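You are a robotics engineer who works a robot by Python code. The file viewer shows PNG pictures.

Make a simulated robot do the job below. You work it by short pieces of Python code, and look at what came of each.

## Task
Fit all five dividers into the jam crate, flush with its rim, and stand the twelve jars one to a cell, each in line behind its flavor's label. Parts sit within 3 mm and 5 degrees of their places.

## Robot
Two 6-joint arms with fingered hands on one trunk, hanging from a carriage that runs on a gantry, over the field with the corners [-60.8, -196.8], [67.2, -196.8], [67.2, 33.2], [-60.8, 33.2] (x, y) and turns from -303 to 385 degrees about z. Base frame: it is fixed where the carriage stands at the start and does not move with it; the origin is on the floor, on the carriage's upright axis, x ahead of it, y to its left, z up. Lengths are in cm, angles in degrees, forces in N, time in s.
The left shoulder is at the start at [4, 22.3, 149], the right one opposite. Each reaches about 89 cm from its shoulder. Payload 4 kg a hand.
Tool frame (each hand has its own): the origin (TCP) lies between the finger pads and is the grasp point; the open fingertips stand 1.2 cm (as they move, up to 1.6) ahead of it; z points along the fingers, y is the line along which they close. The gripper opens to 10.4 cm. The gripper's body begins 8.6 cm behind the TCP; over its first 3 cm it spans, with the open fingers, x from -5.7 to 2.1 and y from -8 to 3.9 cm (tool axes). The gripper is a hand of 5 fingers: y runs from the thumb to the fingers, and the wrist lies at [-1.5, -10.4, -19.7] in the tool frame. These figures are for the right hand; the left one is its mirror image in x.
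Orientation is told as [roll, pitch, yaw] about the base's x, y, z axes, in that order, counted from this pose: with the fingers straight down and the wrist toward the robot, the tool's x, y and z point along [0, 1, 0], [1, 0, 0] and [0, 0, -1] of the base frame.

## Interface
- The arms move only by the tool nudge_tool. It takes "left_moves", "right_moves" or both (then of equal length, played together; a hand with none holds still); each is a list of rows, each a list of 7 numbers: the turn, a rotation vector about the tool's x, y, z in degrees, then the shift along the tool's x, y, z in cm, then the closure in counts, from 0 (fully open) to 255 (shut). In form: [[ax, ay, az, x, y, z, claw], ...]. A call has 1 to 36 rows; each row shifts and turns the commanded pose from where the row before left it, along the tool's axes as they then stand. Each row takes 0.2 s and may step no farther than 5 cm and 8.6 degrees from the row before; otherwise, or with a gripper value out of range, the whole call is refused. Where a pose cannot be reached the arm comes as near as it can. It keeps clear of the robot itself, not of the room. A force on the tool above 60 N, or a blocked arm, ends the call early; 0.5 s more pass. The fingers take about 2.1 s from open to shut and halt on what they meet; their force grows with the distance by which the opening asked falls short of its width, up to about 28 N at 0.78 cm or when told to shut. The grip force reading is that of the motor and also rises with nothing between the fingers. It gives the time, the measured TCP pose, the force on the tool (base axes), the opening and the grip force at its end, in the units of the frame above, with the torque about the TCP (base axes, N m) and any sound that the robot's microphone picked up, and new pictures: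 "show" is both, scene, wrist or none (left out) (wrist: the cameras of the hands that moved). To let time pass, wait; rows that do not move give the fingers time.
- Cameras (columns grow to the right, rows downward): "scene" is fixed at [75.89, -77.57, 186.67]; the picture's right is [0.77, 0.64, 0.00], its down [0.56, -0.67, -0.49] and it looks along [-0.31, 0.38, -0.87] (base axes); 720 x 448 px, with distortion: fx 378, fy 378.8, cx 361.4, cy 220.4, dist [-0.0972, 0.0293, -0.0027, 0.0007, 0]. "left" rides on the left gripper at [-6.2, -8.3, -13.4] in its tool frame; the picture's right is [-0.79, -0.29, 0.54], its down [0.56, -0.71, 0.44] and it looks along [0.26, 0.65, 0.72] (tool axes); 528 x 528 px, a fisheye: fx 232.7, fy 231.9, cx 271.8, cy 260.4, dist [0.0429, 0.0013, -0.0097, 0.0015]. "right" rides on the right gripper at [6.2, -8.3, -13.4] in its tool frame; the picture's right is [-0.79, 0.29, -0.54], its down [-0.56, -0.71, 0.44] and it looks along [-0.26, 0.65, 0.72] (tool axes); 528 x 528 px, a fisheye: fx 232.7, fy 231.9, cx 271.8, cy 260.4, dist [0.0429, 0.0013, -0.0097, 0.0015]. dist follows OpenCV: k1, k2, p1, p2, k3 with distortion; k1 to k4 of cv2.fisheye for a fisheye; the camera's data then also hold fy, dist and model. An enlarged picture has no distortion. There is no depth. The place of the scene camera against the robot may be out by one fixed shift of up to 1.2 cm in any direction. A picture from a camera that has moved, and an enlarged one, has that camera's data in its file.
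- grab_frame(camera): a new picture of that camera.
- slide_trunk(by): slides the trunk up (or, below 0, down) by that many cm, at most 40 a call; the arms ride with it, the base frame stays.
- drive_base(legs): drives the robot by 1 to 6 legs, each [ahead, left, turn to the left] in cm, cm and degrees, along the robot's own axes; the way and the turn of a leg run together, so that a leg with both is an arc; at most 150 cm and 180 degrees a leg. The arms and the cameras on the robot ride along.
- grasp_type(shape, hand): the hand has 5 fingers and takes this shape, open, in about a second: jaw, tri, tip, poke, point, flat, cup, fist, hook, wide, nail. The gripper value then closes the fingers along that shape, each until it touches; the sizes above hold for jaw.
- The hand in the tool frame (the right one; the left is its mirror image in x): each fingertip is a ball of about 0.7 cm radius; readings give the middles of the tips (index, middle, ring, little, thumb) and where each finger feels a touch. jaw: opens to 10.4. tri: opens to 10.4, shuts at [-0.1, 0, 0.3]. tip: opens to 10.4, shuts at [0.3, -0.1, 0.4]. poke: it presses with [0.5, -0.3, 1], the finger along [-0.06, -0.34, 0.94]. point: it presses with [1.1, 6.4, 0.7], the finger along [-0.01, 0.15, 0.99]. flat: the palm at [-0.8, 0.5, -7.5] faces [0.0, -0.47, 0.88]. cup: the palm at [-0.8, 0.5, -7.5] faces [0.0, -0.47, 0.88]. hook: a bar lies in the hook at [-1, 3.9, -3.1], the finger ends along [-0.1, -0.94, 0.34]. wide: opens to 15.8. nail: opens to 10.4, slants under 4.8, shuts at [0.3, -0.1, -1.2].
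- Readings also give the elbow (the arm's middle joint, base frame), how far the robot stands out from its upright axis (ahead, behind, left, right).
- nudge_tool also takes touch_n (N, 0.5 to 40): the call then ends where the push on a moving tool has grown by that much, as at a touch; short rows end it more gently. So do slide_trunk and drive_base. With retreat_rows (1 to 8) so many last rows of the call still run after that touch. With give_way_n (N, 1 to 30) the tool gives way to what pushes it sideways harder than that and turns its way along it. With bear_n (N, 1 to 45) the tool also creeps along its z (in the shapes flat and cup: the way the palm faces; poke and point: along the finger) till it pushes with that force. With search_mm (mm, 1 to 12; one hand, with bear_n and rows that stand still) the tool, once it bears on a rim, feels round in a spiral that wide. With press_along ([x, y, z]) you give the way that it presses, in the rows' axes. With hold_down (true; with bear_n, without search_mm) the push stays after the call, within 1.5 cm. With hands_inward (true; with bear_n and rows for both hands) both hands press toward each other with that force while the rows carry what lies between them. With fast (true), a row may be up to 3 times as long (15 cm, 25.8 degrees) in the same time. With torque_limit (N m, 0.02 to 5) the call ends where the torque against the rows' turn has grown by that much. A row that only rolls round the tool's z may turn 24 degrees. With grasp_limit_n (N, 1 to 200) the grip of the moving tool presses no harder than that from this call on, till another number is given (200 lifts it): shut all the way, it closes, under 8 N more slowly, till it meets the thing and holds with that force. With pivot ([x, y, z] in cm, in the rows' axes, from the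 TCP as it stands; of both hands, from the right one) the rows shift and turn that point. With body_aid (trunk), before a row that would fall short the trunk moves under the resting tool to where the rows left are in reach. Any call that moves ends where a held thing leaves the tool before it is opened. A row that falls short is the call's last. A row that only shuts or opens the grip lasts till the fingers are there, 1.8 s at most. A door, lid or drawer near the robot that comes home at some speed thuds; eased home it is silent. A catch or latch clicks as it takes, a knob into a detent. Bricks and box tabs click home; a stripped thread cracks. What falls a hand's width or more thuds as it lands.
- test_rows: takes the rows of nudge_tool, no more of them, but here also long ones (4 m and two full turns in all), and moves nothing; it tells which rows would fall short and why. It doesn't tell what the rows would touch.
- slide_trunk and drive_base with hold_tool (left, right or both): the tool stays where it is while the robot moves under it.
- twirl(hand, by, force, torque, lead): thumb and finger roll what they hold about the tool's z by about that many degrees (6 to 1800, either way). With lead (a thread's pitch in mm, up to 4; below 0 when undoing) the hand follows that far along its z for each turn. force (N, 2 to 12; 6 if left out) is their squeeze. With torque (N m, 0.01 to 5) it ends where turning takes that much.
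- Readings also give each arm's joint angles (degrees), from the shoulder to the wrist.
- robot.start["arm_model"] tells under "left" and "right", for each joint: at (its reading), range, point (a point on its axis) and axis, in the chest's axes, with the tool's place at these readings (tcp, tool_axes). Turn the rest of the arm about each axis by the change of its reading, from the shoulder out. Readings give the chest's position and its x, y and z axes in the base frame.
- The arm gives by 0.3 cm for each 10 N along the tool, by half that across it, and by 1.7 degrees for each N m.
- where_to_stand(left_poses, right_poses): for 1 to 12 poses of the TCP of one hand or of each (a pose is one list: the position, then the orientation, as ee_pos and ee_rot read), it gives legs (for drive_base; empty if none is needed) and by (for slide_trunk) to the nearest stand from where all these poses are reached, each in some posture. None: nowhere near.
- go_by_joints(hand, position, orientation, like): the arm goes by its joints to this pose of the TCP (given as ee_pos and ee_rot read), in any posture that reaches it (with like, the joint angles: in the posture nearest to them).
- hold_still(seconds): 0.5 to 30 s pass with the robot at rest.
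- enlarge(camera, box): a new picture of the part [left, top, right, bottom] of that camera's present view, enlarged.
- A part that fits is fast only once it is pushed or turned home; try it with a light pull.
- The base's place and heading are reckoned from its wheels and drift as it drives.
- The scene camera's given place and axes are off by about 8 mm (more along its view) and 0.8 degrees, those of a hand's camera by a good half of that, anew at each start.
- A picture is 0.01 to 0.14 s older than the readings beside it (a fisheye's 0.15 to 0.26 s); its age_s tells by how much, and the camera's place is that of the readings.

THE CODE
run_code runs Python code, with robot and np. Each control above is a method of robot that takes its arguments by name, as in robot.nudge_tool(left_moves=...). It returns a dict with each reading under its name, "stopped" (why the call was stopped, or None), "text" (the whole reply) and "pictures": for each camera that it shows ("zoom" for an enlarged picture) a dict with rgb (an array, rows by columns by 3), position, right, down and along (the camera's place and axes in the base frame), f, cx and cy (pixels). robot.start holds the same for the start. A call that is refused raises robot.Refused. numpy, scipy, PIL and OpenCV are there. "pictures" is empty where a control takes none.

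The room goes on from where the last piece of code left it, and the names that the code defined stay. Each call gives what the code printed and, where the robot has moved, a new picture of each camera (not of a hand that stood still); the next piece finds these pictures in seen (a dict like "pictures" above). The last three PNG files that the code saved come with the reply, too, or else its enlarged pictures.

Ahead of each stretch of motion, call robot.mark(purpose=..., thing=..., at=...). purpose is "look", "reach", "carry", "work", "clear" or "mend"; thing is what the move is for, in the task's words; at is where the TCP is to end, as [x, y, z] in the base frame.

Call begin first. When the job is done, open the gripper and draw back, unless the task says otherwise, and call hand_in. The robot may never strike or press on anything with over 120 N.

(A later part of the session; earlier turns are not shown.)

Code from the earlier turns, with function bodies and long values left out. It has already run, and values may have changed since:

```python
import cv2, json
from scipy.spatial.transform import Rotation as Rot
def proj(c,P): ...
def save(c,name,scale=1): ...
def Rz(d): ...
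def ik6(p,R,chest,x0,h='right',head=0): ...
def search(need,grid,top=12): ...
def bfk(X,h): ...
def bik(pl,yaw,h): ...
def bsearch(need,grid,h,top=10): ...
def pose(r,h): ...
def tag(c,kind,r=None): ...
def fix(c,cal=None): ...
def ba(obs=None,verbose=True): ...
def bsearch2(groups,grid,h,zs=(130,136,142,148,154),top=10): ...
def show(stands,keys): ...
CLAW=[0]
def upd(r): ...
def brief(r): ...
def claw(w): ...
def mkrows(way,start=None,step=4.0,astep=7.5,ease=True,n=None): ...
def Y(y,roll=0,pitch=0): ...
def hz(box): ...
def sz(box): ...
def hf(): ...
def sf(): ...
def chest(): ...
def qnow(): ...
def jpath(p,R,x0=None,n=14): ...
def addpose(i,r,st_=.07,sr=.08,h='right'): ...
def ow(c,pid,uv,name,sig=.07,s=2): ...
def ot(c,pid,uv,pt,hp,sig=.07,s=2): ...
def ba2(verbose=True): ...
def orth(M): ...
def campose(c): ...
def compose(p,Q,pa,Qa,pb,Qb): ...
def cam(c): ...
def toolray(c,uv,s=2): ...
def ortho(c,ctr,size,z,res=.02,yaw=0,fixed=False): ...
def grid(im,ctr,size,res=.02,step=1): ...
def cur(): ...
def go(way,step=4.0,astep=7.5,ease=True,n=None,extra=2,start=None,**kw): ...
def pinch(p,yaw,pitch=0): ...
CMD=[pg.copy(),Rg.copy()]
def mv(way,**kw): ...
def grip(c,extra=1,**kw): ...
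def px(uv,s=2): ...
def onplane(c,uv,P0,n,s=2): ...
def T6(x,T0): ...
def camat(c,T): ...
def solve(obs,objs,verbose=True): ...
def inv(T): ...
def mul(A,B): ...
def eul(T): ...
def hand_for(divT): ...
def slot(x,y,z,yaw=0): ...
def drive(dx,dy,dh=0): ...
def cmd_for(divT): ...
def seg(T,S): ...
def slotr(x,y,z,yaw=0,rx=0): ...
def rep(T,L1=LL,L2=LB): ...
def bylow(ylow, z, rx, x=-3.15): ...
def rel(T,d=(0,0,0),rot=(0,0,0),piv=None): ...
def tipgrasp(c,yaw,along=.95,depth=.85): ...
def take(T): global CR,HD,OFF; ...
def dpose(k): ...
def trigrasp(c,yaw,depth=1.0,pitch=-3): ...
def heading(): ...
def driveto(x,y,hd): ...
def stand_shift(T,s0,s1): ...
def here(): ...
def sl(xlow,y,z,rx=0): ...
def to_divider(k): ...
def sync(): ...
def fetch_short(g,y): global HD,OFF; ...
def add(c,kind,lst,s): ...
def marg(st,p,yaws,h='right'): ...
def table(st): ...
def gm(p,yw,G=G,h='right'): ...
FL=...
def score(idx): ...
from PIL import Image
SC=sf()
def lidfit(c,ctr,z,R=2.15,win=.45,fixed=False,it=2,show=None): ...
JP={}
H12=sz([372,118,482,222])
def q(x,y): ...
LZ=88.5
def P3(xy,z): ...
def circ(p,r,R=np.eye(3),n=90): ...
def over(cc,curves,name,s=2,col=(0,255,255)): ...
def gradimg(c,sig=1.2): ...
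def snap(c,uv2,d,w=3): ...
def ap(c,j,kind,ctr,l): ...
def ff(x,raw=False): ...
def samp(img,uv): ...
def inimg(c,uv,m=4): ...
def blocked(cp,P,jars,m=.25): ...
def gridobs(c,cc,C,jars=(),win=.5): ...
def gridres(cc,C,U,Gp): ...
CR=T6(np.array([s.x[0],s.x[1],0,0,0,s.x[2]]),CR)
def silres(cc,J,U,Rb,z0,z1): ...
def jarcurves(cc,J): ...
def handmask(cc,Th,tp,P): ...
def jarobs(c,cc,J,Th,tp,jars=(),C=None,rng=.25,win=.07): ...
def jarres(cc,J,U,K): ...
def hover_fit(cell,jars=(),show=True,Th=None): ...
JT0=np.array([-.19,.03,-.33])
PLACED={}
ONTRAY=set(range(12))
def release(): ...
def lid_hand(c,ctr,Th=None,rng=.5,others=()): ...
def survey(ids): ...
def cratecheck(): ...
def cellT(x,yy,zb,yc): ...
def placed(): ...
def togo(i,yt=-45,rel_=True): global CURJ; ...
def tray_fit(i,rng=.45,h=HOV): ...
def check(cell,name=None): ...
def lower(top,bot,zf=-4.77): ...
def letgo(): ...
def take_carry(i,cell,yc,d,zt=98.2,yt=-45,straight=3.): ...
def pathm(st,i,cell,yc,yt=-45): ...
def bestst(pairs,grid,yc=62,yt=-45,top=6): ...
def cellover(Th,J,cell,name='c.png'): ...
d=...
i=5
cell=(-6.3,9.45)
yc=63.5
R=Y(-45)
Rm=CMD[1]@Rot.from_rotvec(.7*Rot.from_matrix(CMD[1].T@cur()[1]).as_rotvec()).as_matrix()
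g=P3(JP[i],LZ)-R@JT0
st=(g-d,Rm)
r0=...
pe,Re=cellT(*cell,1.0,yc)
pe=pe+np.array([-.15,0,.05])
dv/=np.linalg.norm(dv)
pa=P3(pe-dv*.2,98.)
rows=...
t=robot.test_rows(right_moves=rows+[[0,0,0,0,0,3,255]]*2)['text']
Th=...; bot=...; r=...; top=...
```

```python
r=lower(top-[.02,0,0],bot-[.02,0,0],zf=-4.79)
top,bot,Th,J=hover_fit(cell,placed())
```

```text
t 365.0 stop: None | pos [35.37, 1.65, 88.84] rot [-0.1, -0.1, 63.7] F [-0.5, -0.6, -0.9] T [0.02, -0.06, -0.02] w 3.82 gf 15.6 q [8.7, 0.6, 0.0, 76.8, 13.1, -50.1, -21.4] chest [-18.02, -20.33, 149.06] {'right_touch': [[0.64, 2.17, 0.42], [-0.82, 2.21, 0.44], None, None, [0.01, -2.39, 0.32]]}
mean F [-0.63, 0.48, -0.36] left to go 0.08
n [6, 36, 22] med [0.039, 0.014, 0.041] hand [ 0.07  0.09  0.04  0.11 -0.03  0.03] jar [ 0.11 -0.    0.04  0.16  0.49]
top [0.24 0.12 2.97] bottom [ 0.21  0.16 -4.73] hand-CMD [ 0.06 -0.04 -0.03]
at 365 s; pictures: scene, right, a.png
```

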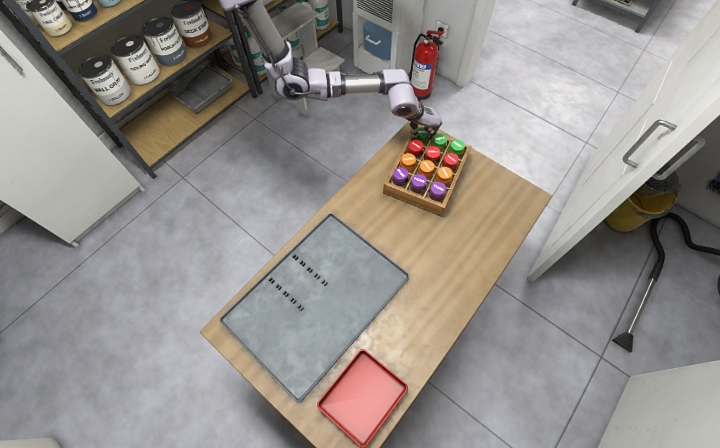

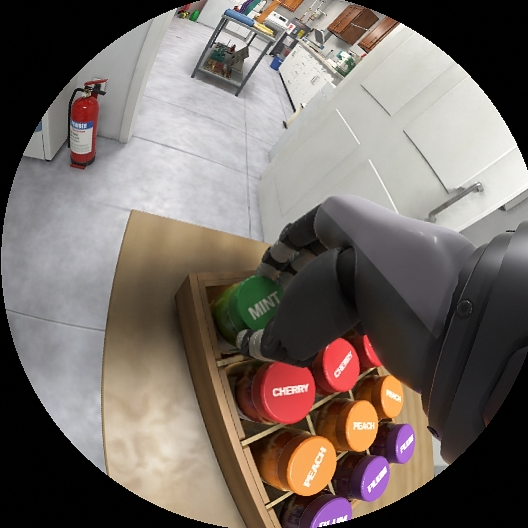

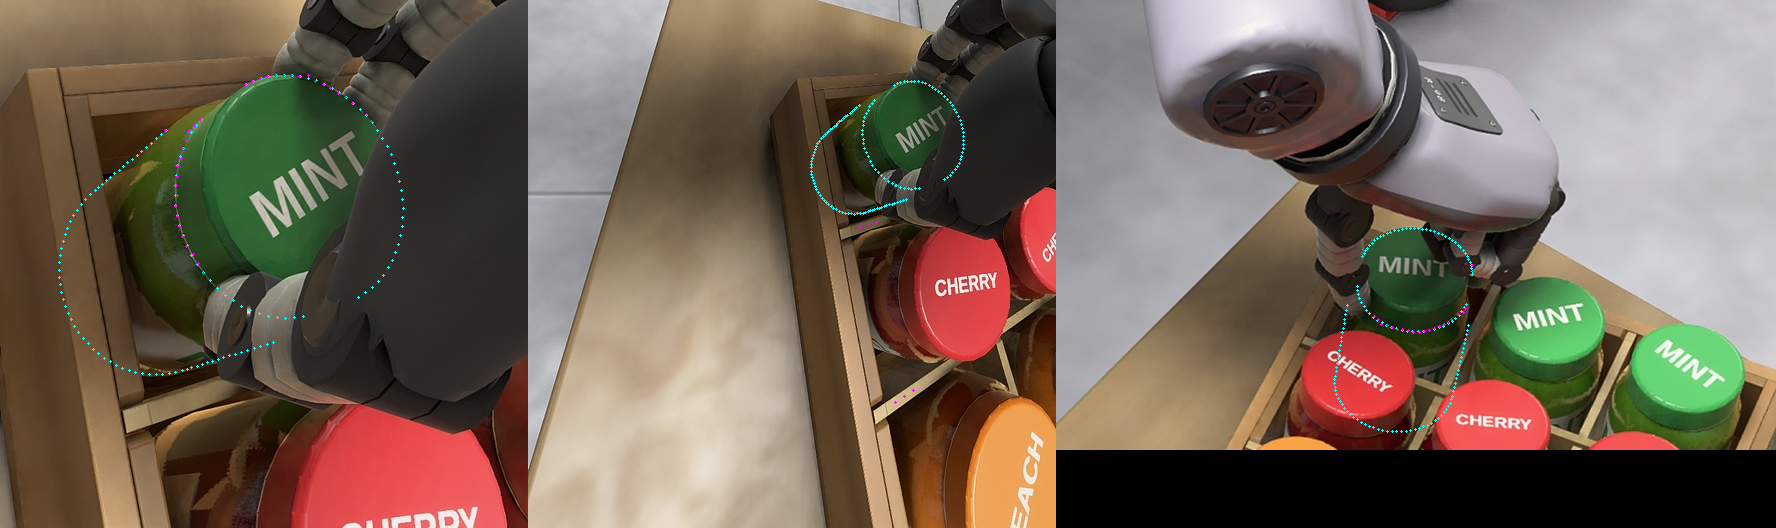

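```python
cellover(Th,J,cell)
u,v=proj(cam(SC),slot(*cell,2,0)[0][None])[0]; S=sz([int(u-40),int(v-25),int(u+40),int(v+25)])
over(cam(S),[p for k,p,n in jarcurves(cam(S),(slot(*cell,2.96,0)[0],np.eye(3)))],'h.png',2)
```

```text
at 365 s; pictures: c.png, h.png
```

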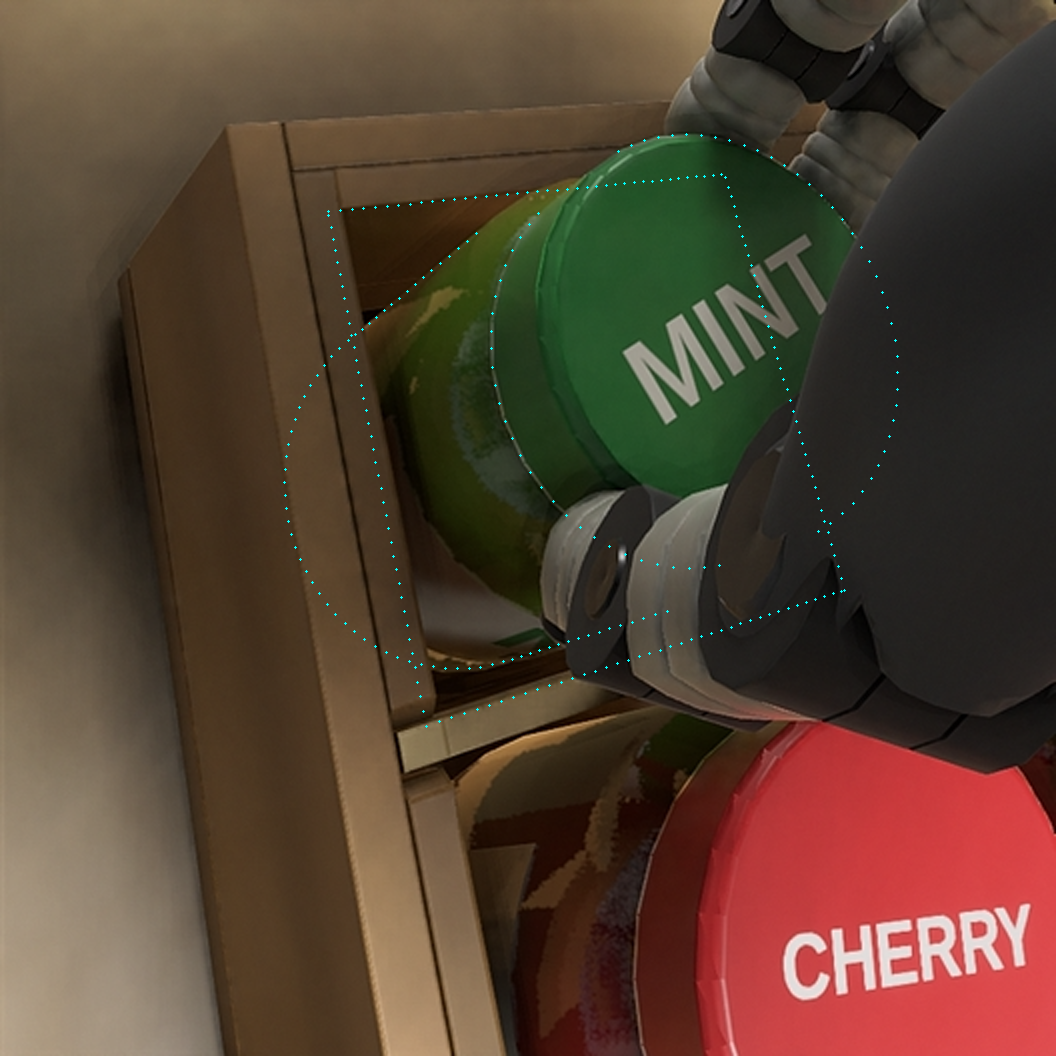

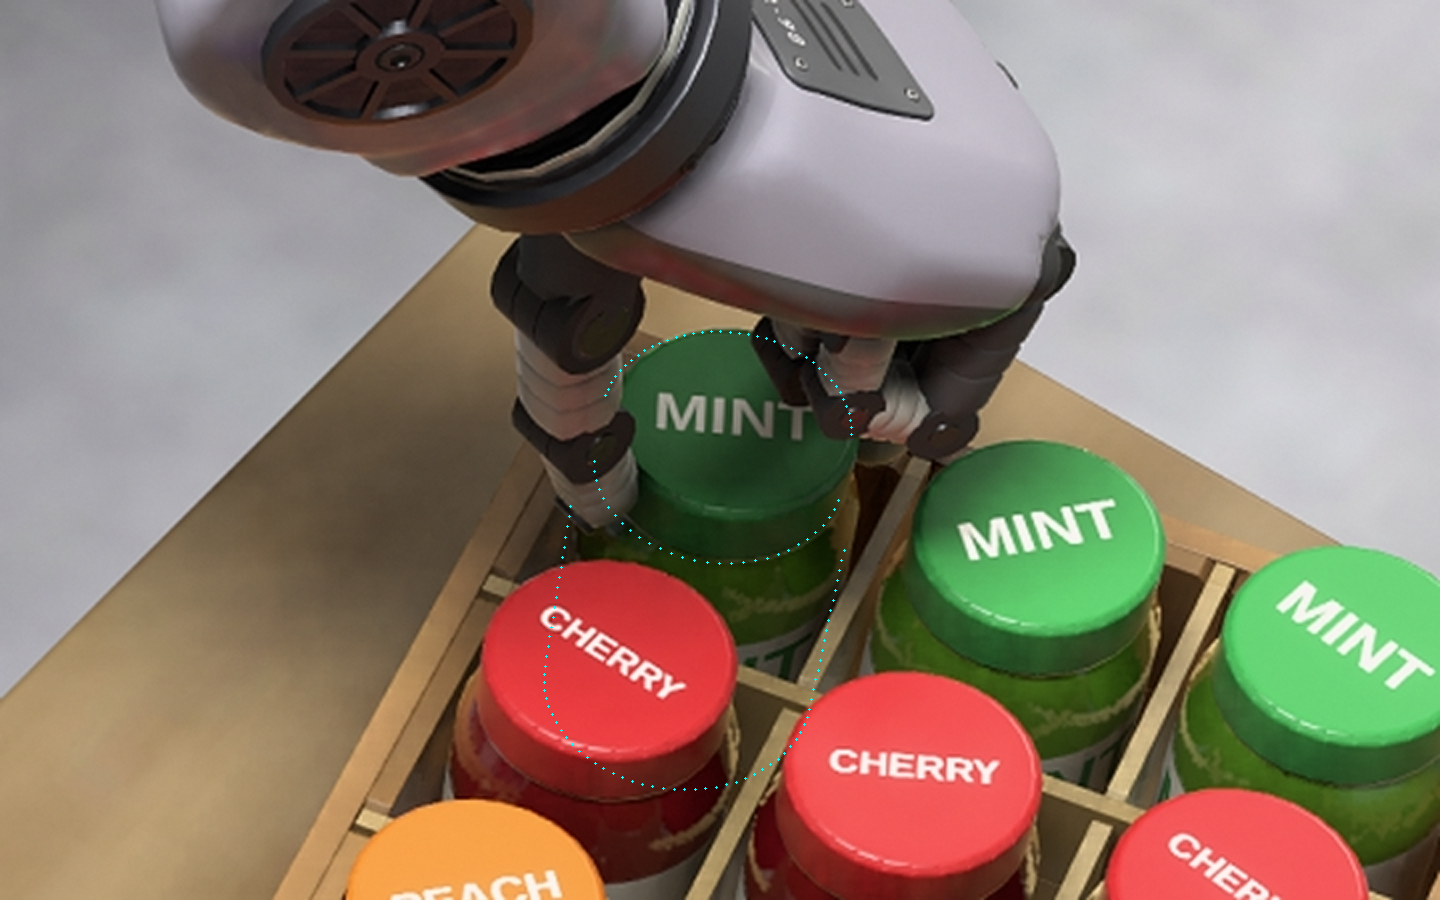

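```python
PLACED[5]=cell; CMD[0]=Th[0].copy(); p0,R=CMD
pend=p0+[-10,-17,13]; way=[(p0+[0,0,3],R,claw(5.5)),(p0+[-1.5,-2,8],R,claw(7.5)),(pend,Y(50),0)]
CLAW[0]=claw(5.5); t=robot.test_rows(right_moves=mkrows(way,start=tuple(CMD),step=3.5))['text']; print(t); CLAW[0]=255
if t.startswith('every'):
    letgo(); robot.mark(purpose='clear',thing='jam crate',at=[float(v) for v in pend]); r=mv(way,step=3.5,extra=3)
    for k,c in PLACED.items(): print(FL[k],end=' '); check(c)
    H=cratecheck(); H=sz([378,120,478,218]); save(H,'h.png',2)
```

```text
every row is in reach
right fingertips at the last pose, as now bent (base frame): [[26.4, -13.0, 101.4], [27.8, -14.2, 101.4], [27.2, -17.6, 108.4], [28.2, -18.8, 108.9], [23.5, -17.8, 101.5]]
t 369.1 stop: None | pos [25.51, -15.51, 101.8] rot [-0.5, -0.1, 50.5] F [-0.5, 0.0, -0.1] T [0.02, 0.02, 0.01] w 9.87 gf 0.1 q [-26.6, 7.2, 0.0, 130.4, 5.1, -66.3, 1.8] chest [-18.01, -20.33, 149.06] {}
cherry cell (6.3, 3.15) jar offset [-0.04 -0.11] n 69 med 0.011
peach cell (6.3, -3.15) jar offset [-0.07  0.  ] n 65 med 0.022
plum cell (6.3, -9.45) jar offset [ 0.09 -0.15] n 69 med 0.009
mint cell (6.3, 9.45) jar offset [-0.06 -0.  ] n 66 med 0.018
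plum cell (0, -9.45) jar offset [-0.06 -0.  ] n 71 med 0.012
peach cell (0, -3.15) jar offset [ 0.15 -0.04] n 70 med 0.019
cherry cell (0, 3.15) jar offset [-0.07 -0.09] n 70 med 0.017
mint cell (0, 9.45) jar offset [ 0.05 -0.05] n 67 med 0.014
plum cell (-6.3, -9.45) jar offset [-0.06 -0.02] n 70 med 0.014
peach cell (-6.3, -3.15) jar offset [ 0.04 -0.07] n 71 med 0.023
cherry cell (-6.3, 3.15) jar offset [0.14 0.03] n 68 med 0.019
mint cell (-6.3, 9.45) jar offset [0.1  0.08] n 69 med 0.016
crate shift [ 0.23 -0.98  0.08] 25 0.009
at 369 s; pictures: scene, right, h.png
```

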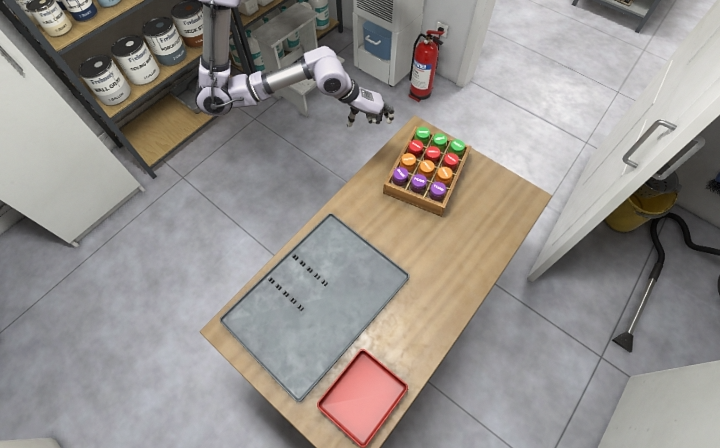

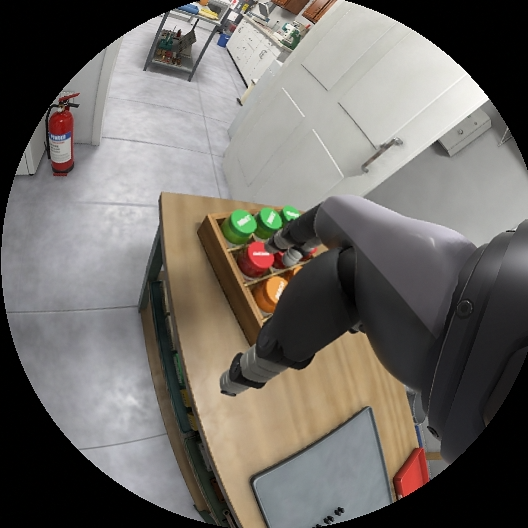

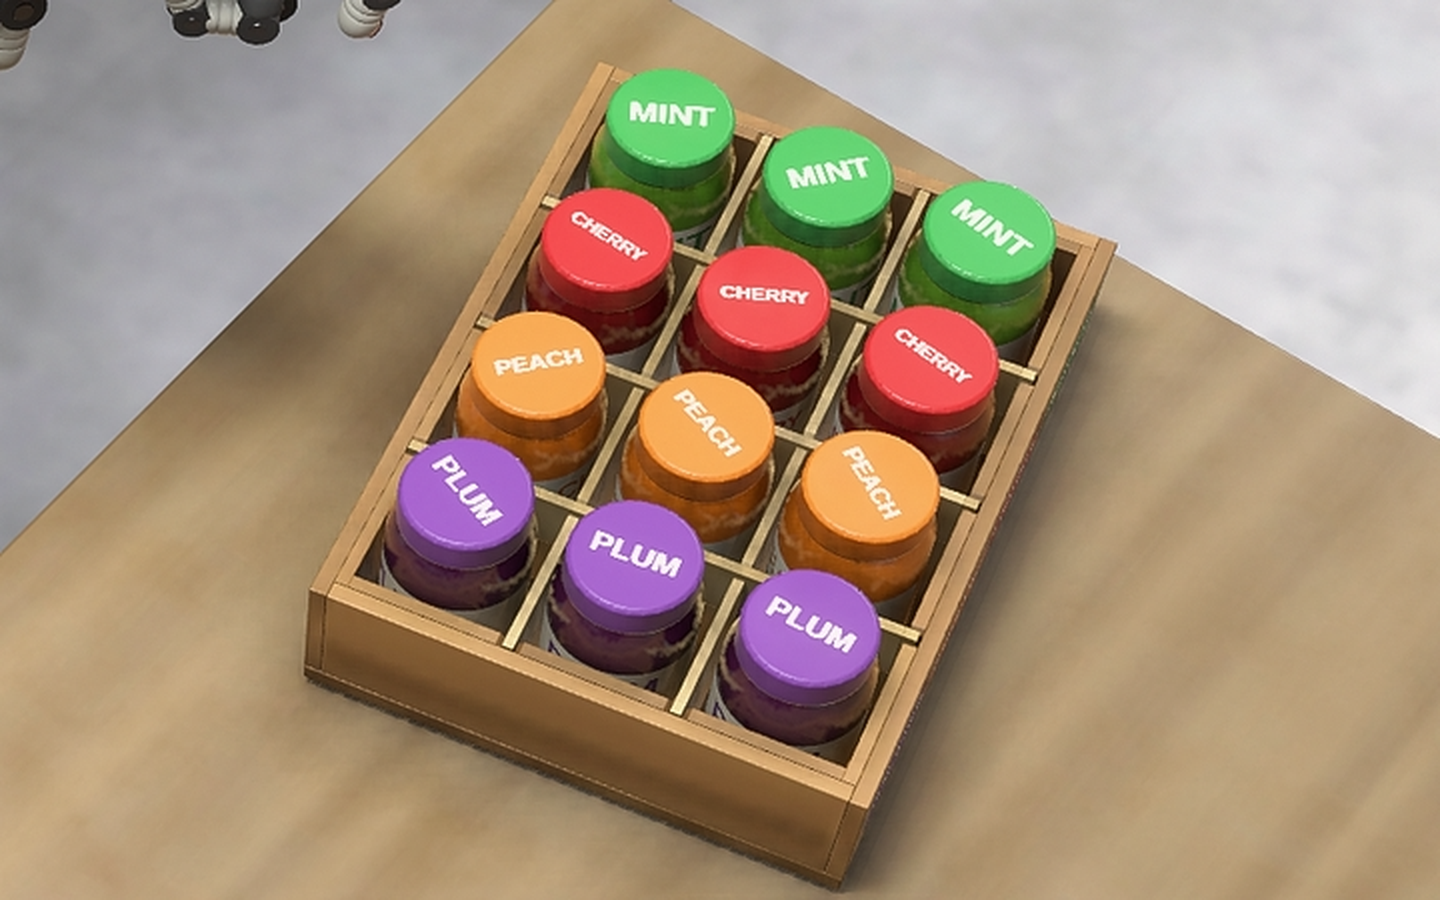

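```python
Hn=sz([372,118,482,222])
a=ortho(H12,CR[0][:2],(24,30),CR[0][2],res=.035,yaw=eul(CR)[5]).copy(); b=ortho(Hn,CR[0][:2],(24,30),CR[0][2],res=.035,yaw=eul(CR)[5]).copy()
h,w=a.shape[:2]
def q(x,y): return (int(round(w/2+x/.035)),int(round(h/2-y/.035)))
for o in (a,b):
    cv2.rectangle(o,q(-10.4,13.55),q(10.4,-13.55),(0,255,255),1)
    for x in (-3.15,3.15):
        for yy in (-12.6,12.6): cv2.drawMarker(o,q(x,yy),(255,0,0),cv2.MARKER_CROSS,7,1)
    for yy in (-6.3,0,6.3):
        for x in (-9.45,9.45): cv2.drawMarker(o,q(x,yy),(255,0,0),cv2.MARKER_CROSS,7,1)
Image.fromarray(np.hstack([a,b])).save('a.png')
Zf=hz([190,195,300,335]); save(Zf,'c.png',2)
```

```text
at 369 s; pictures: a.png, c.png
```

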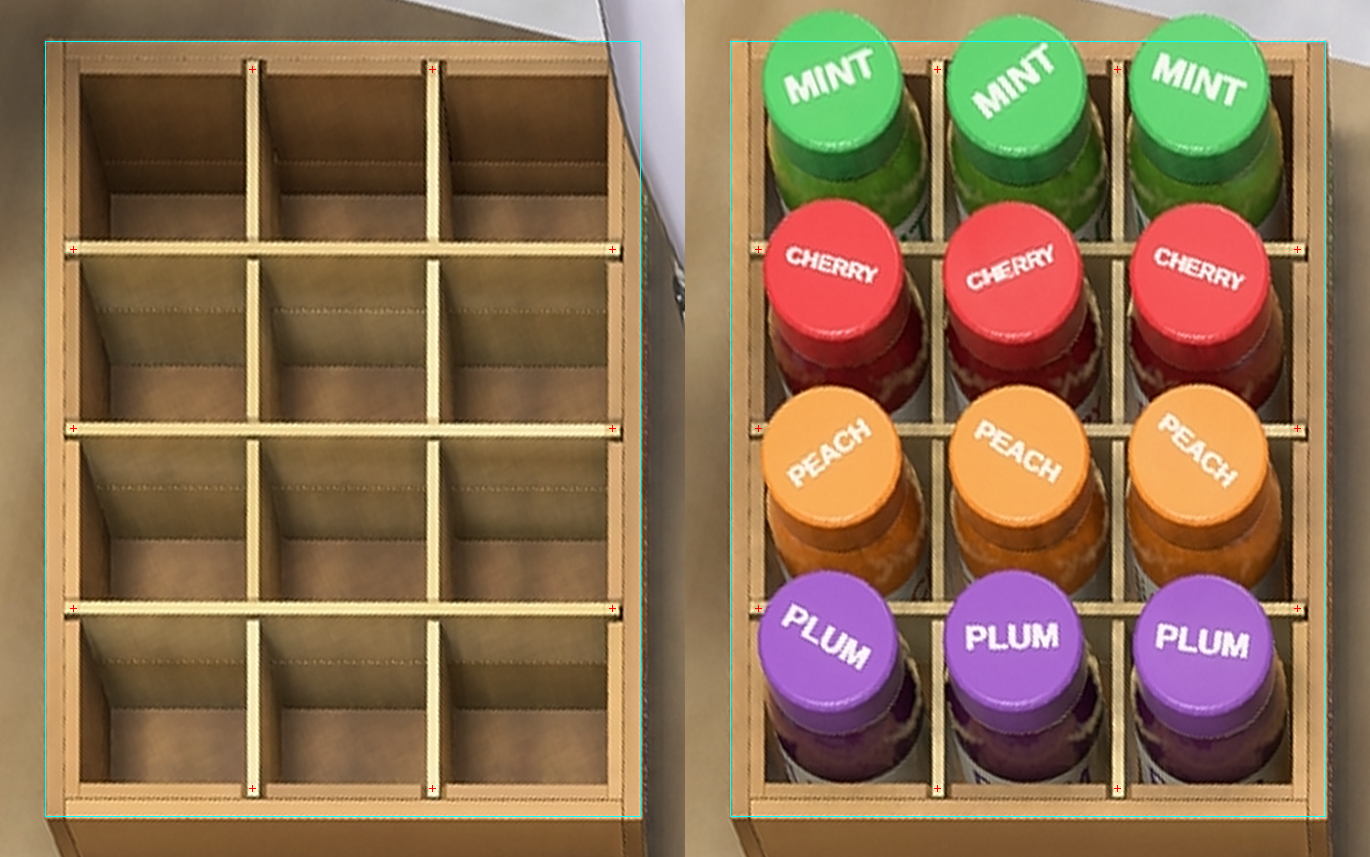

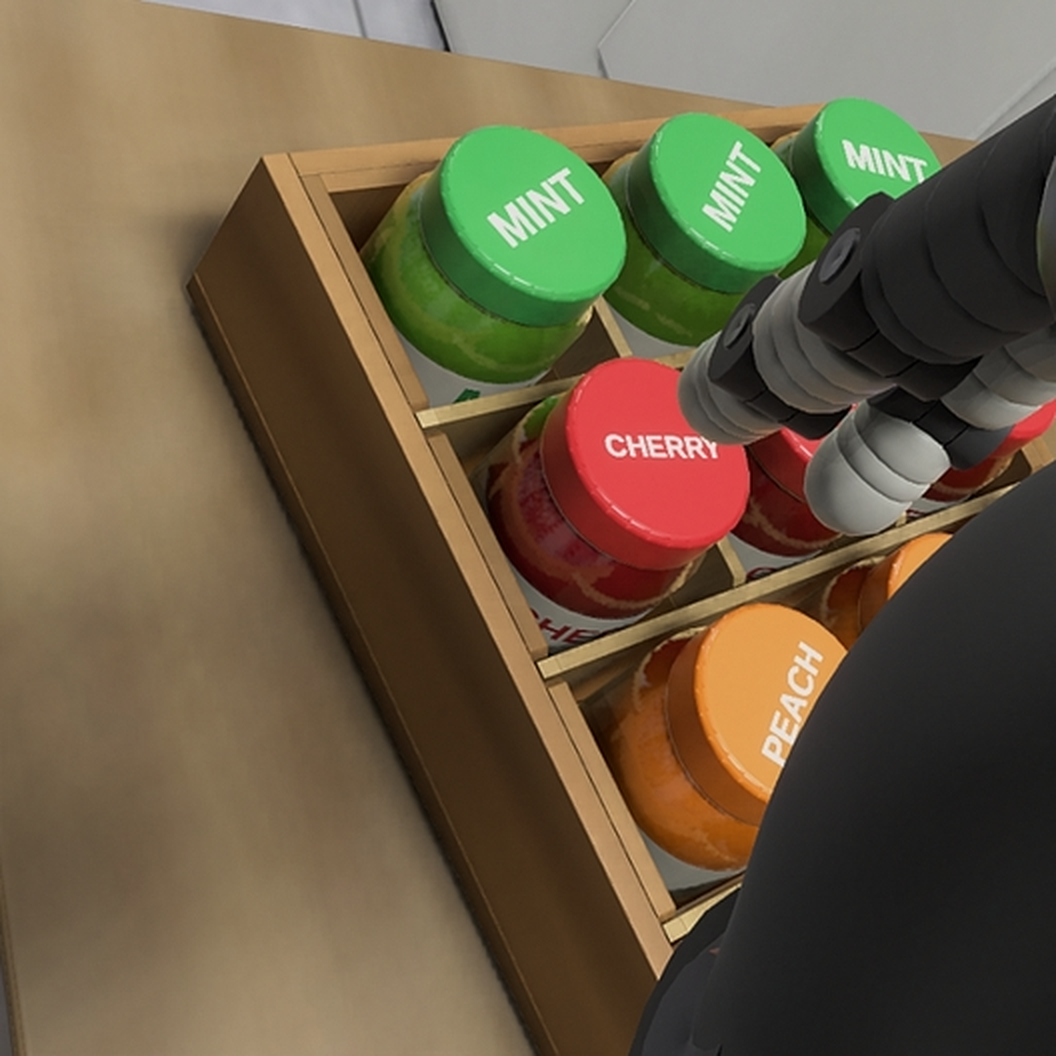

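Request:
hand_in()

```text
Handed in.
```

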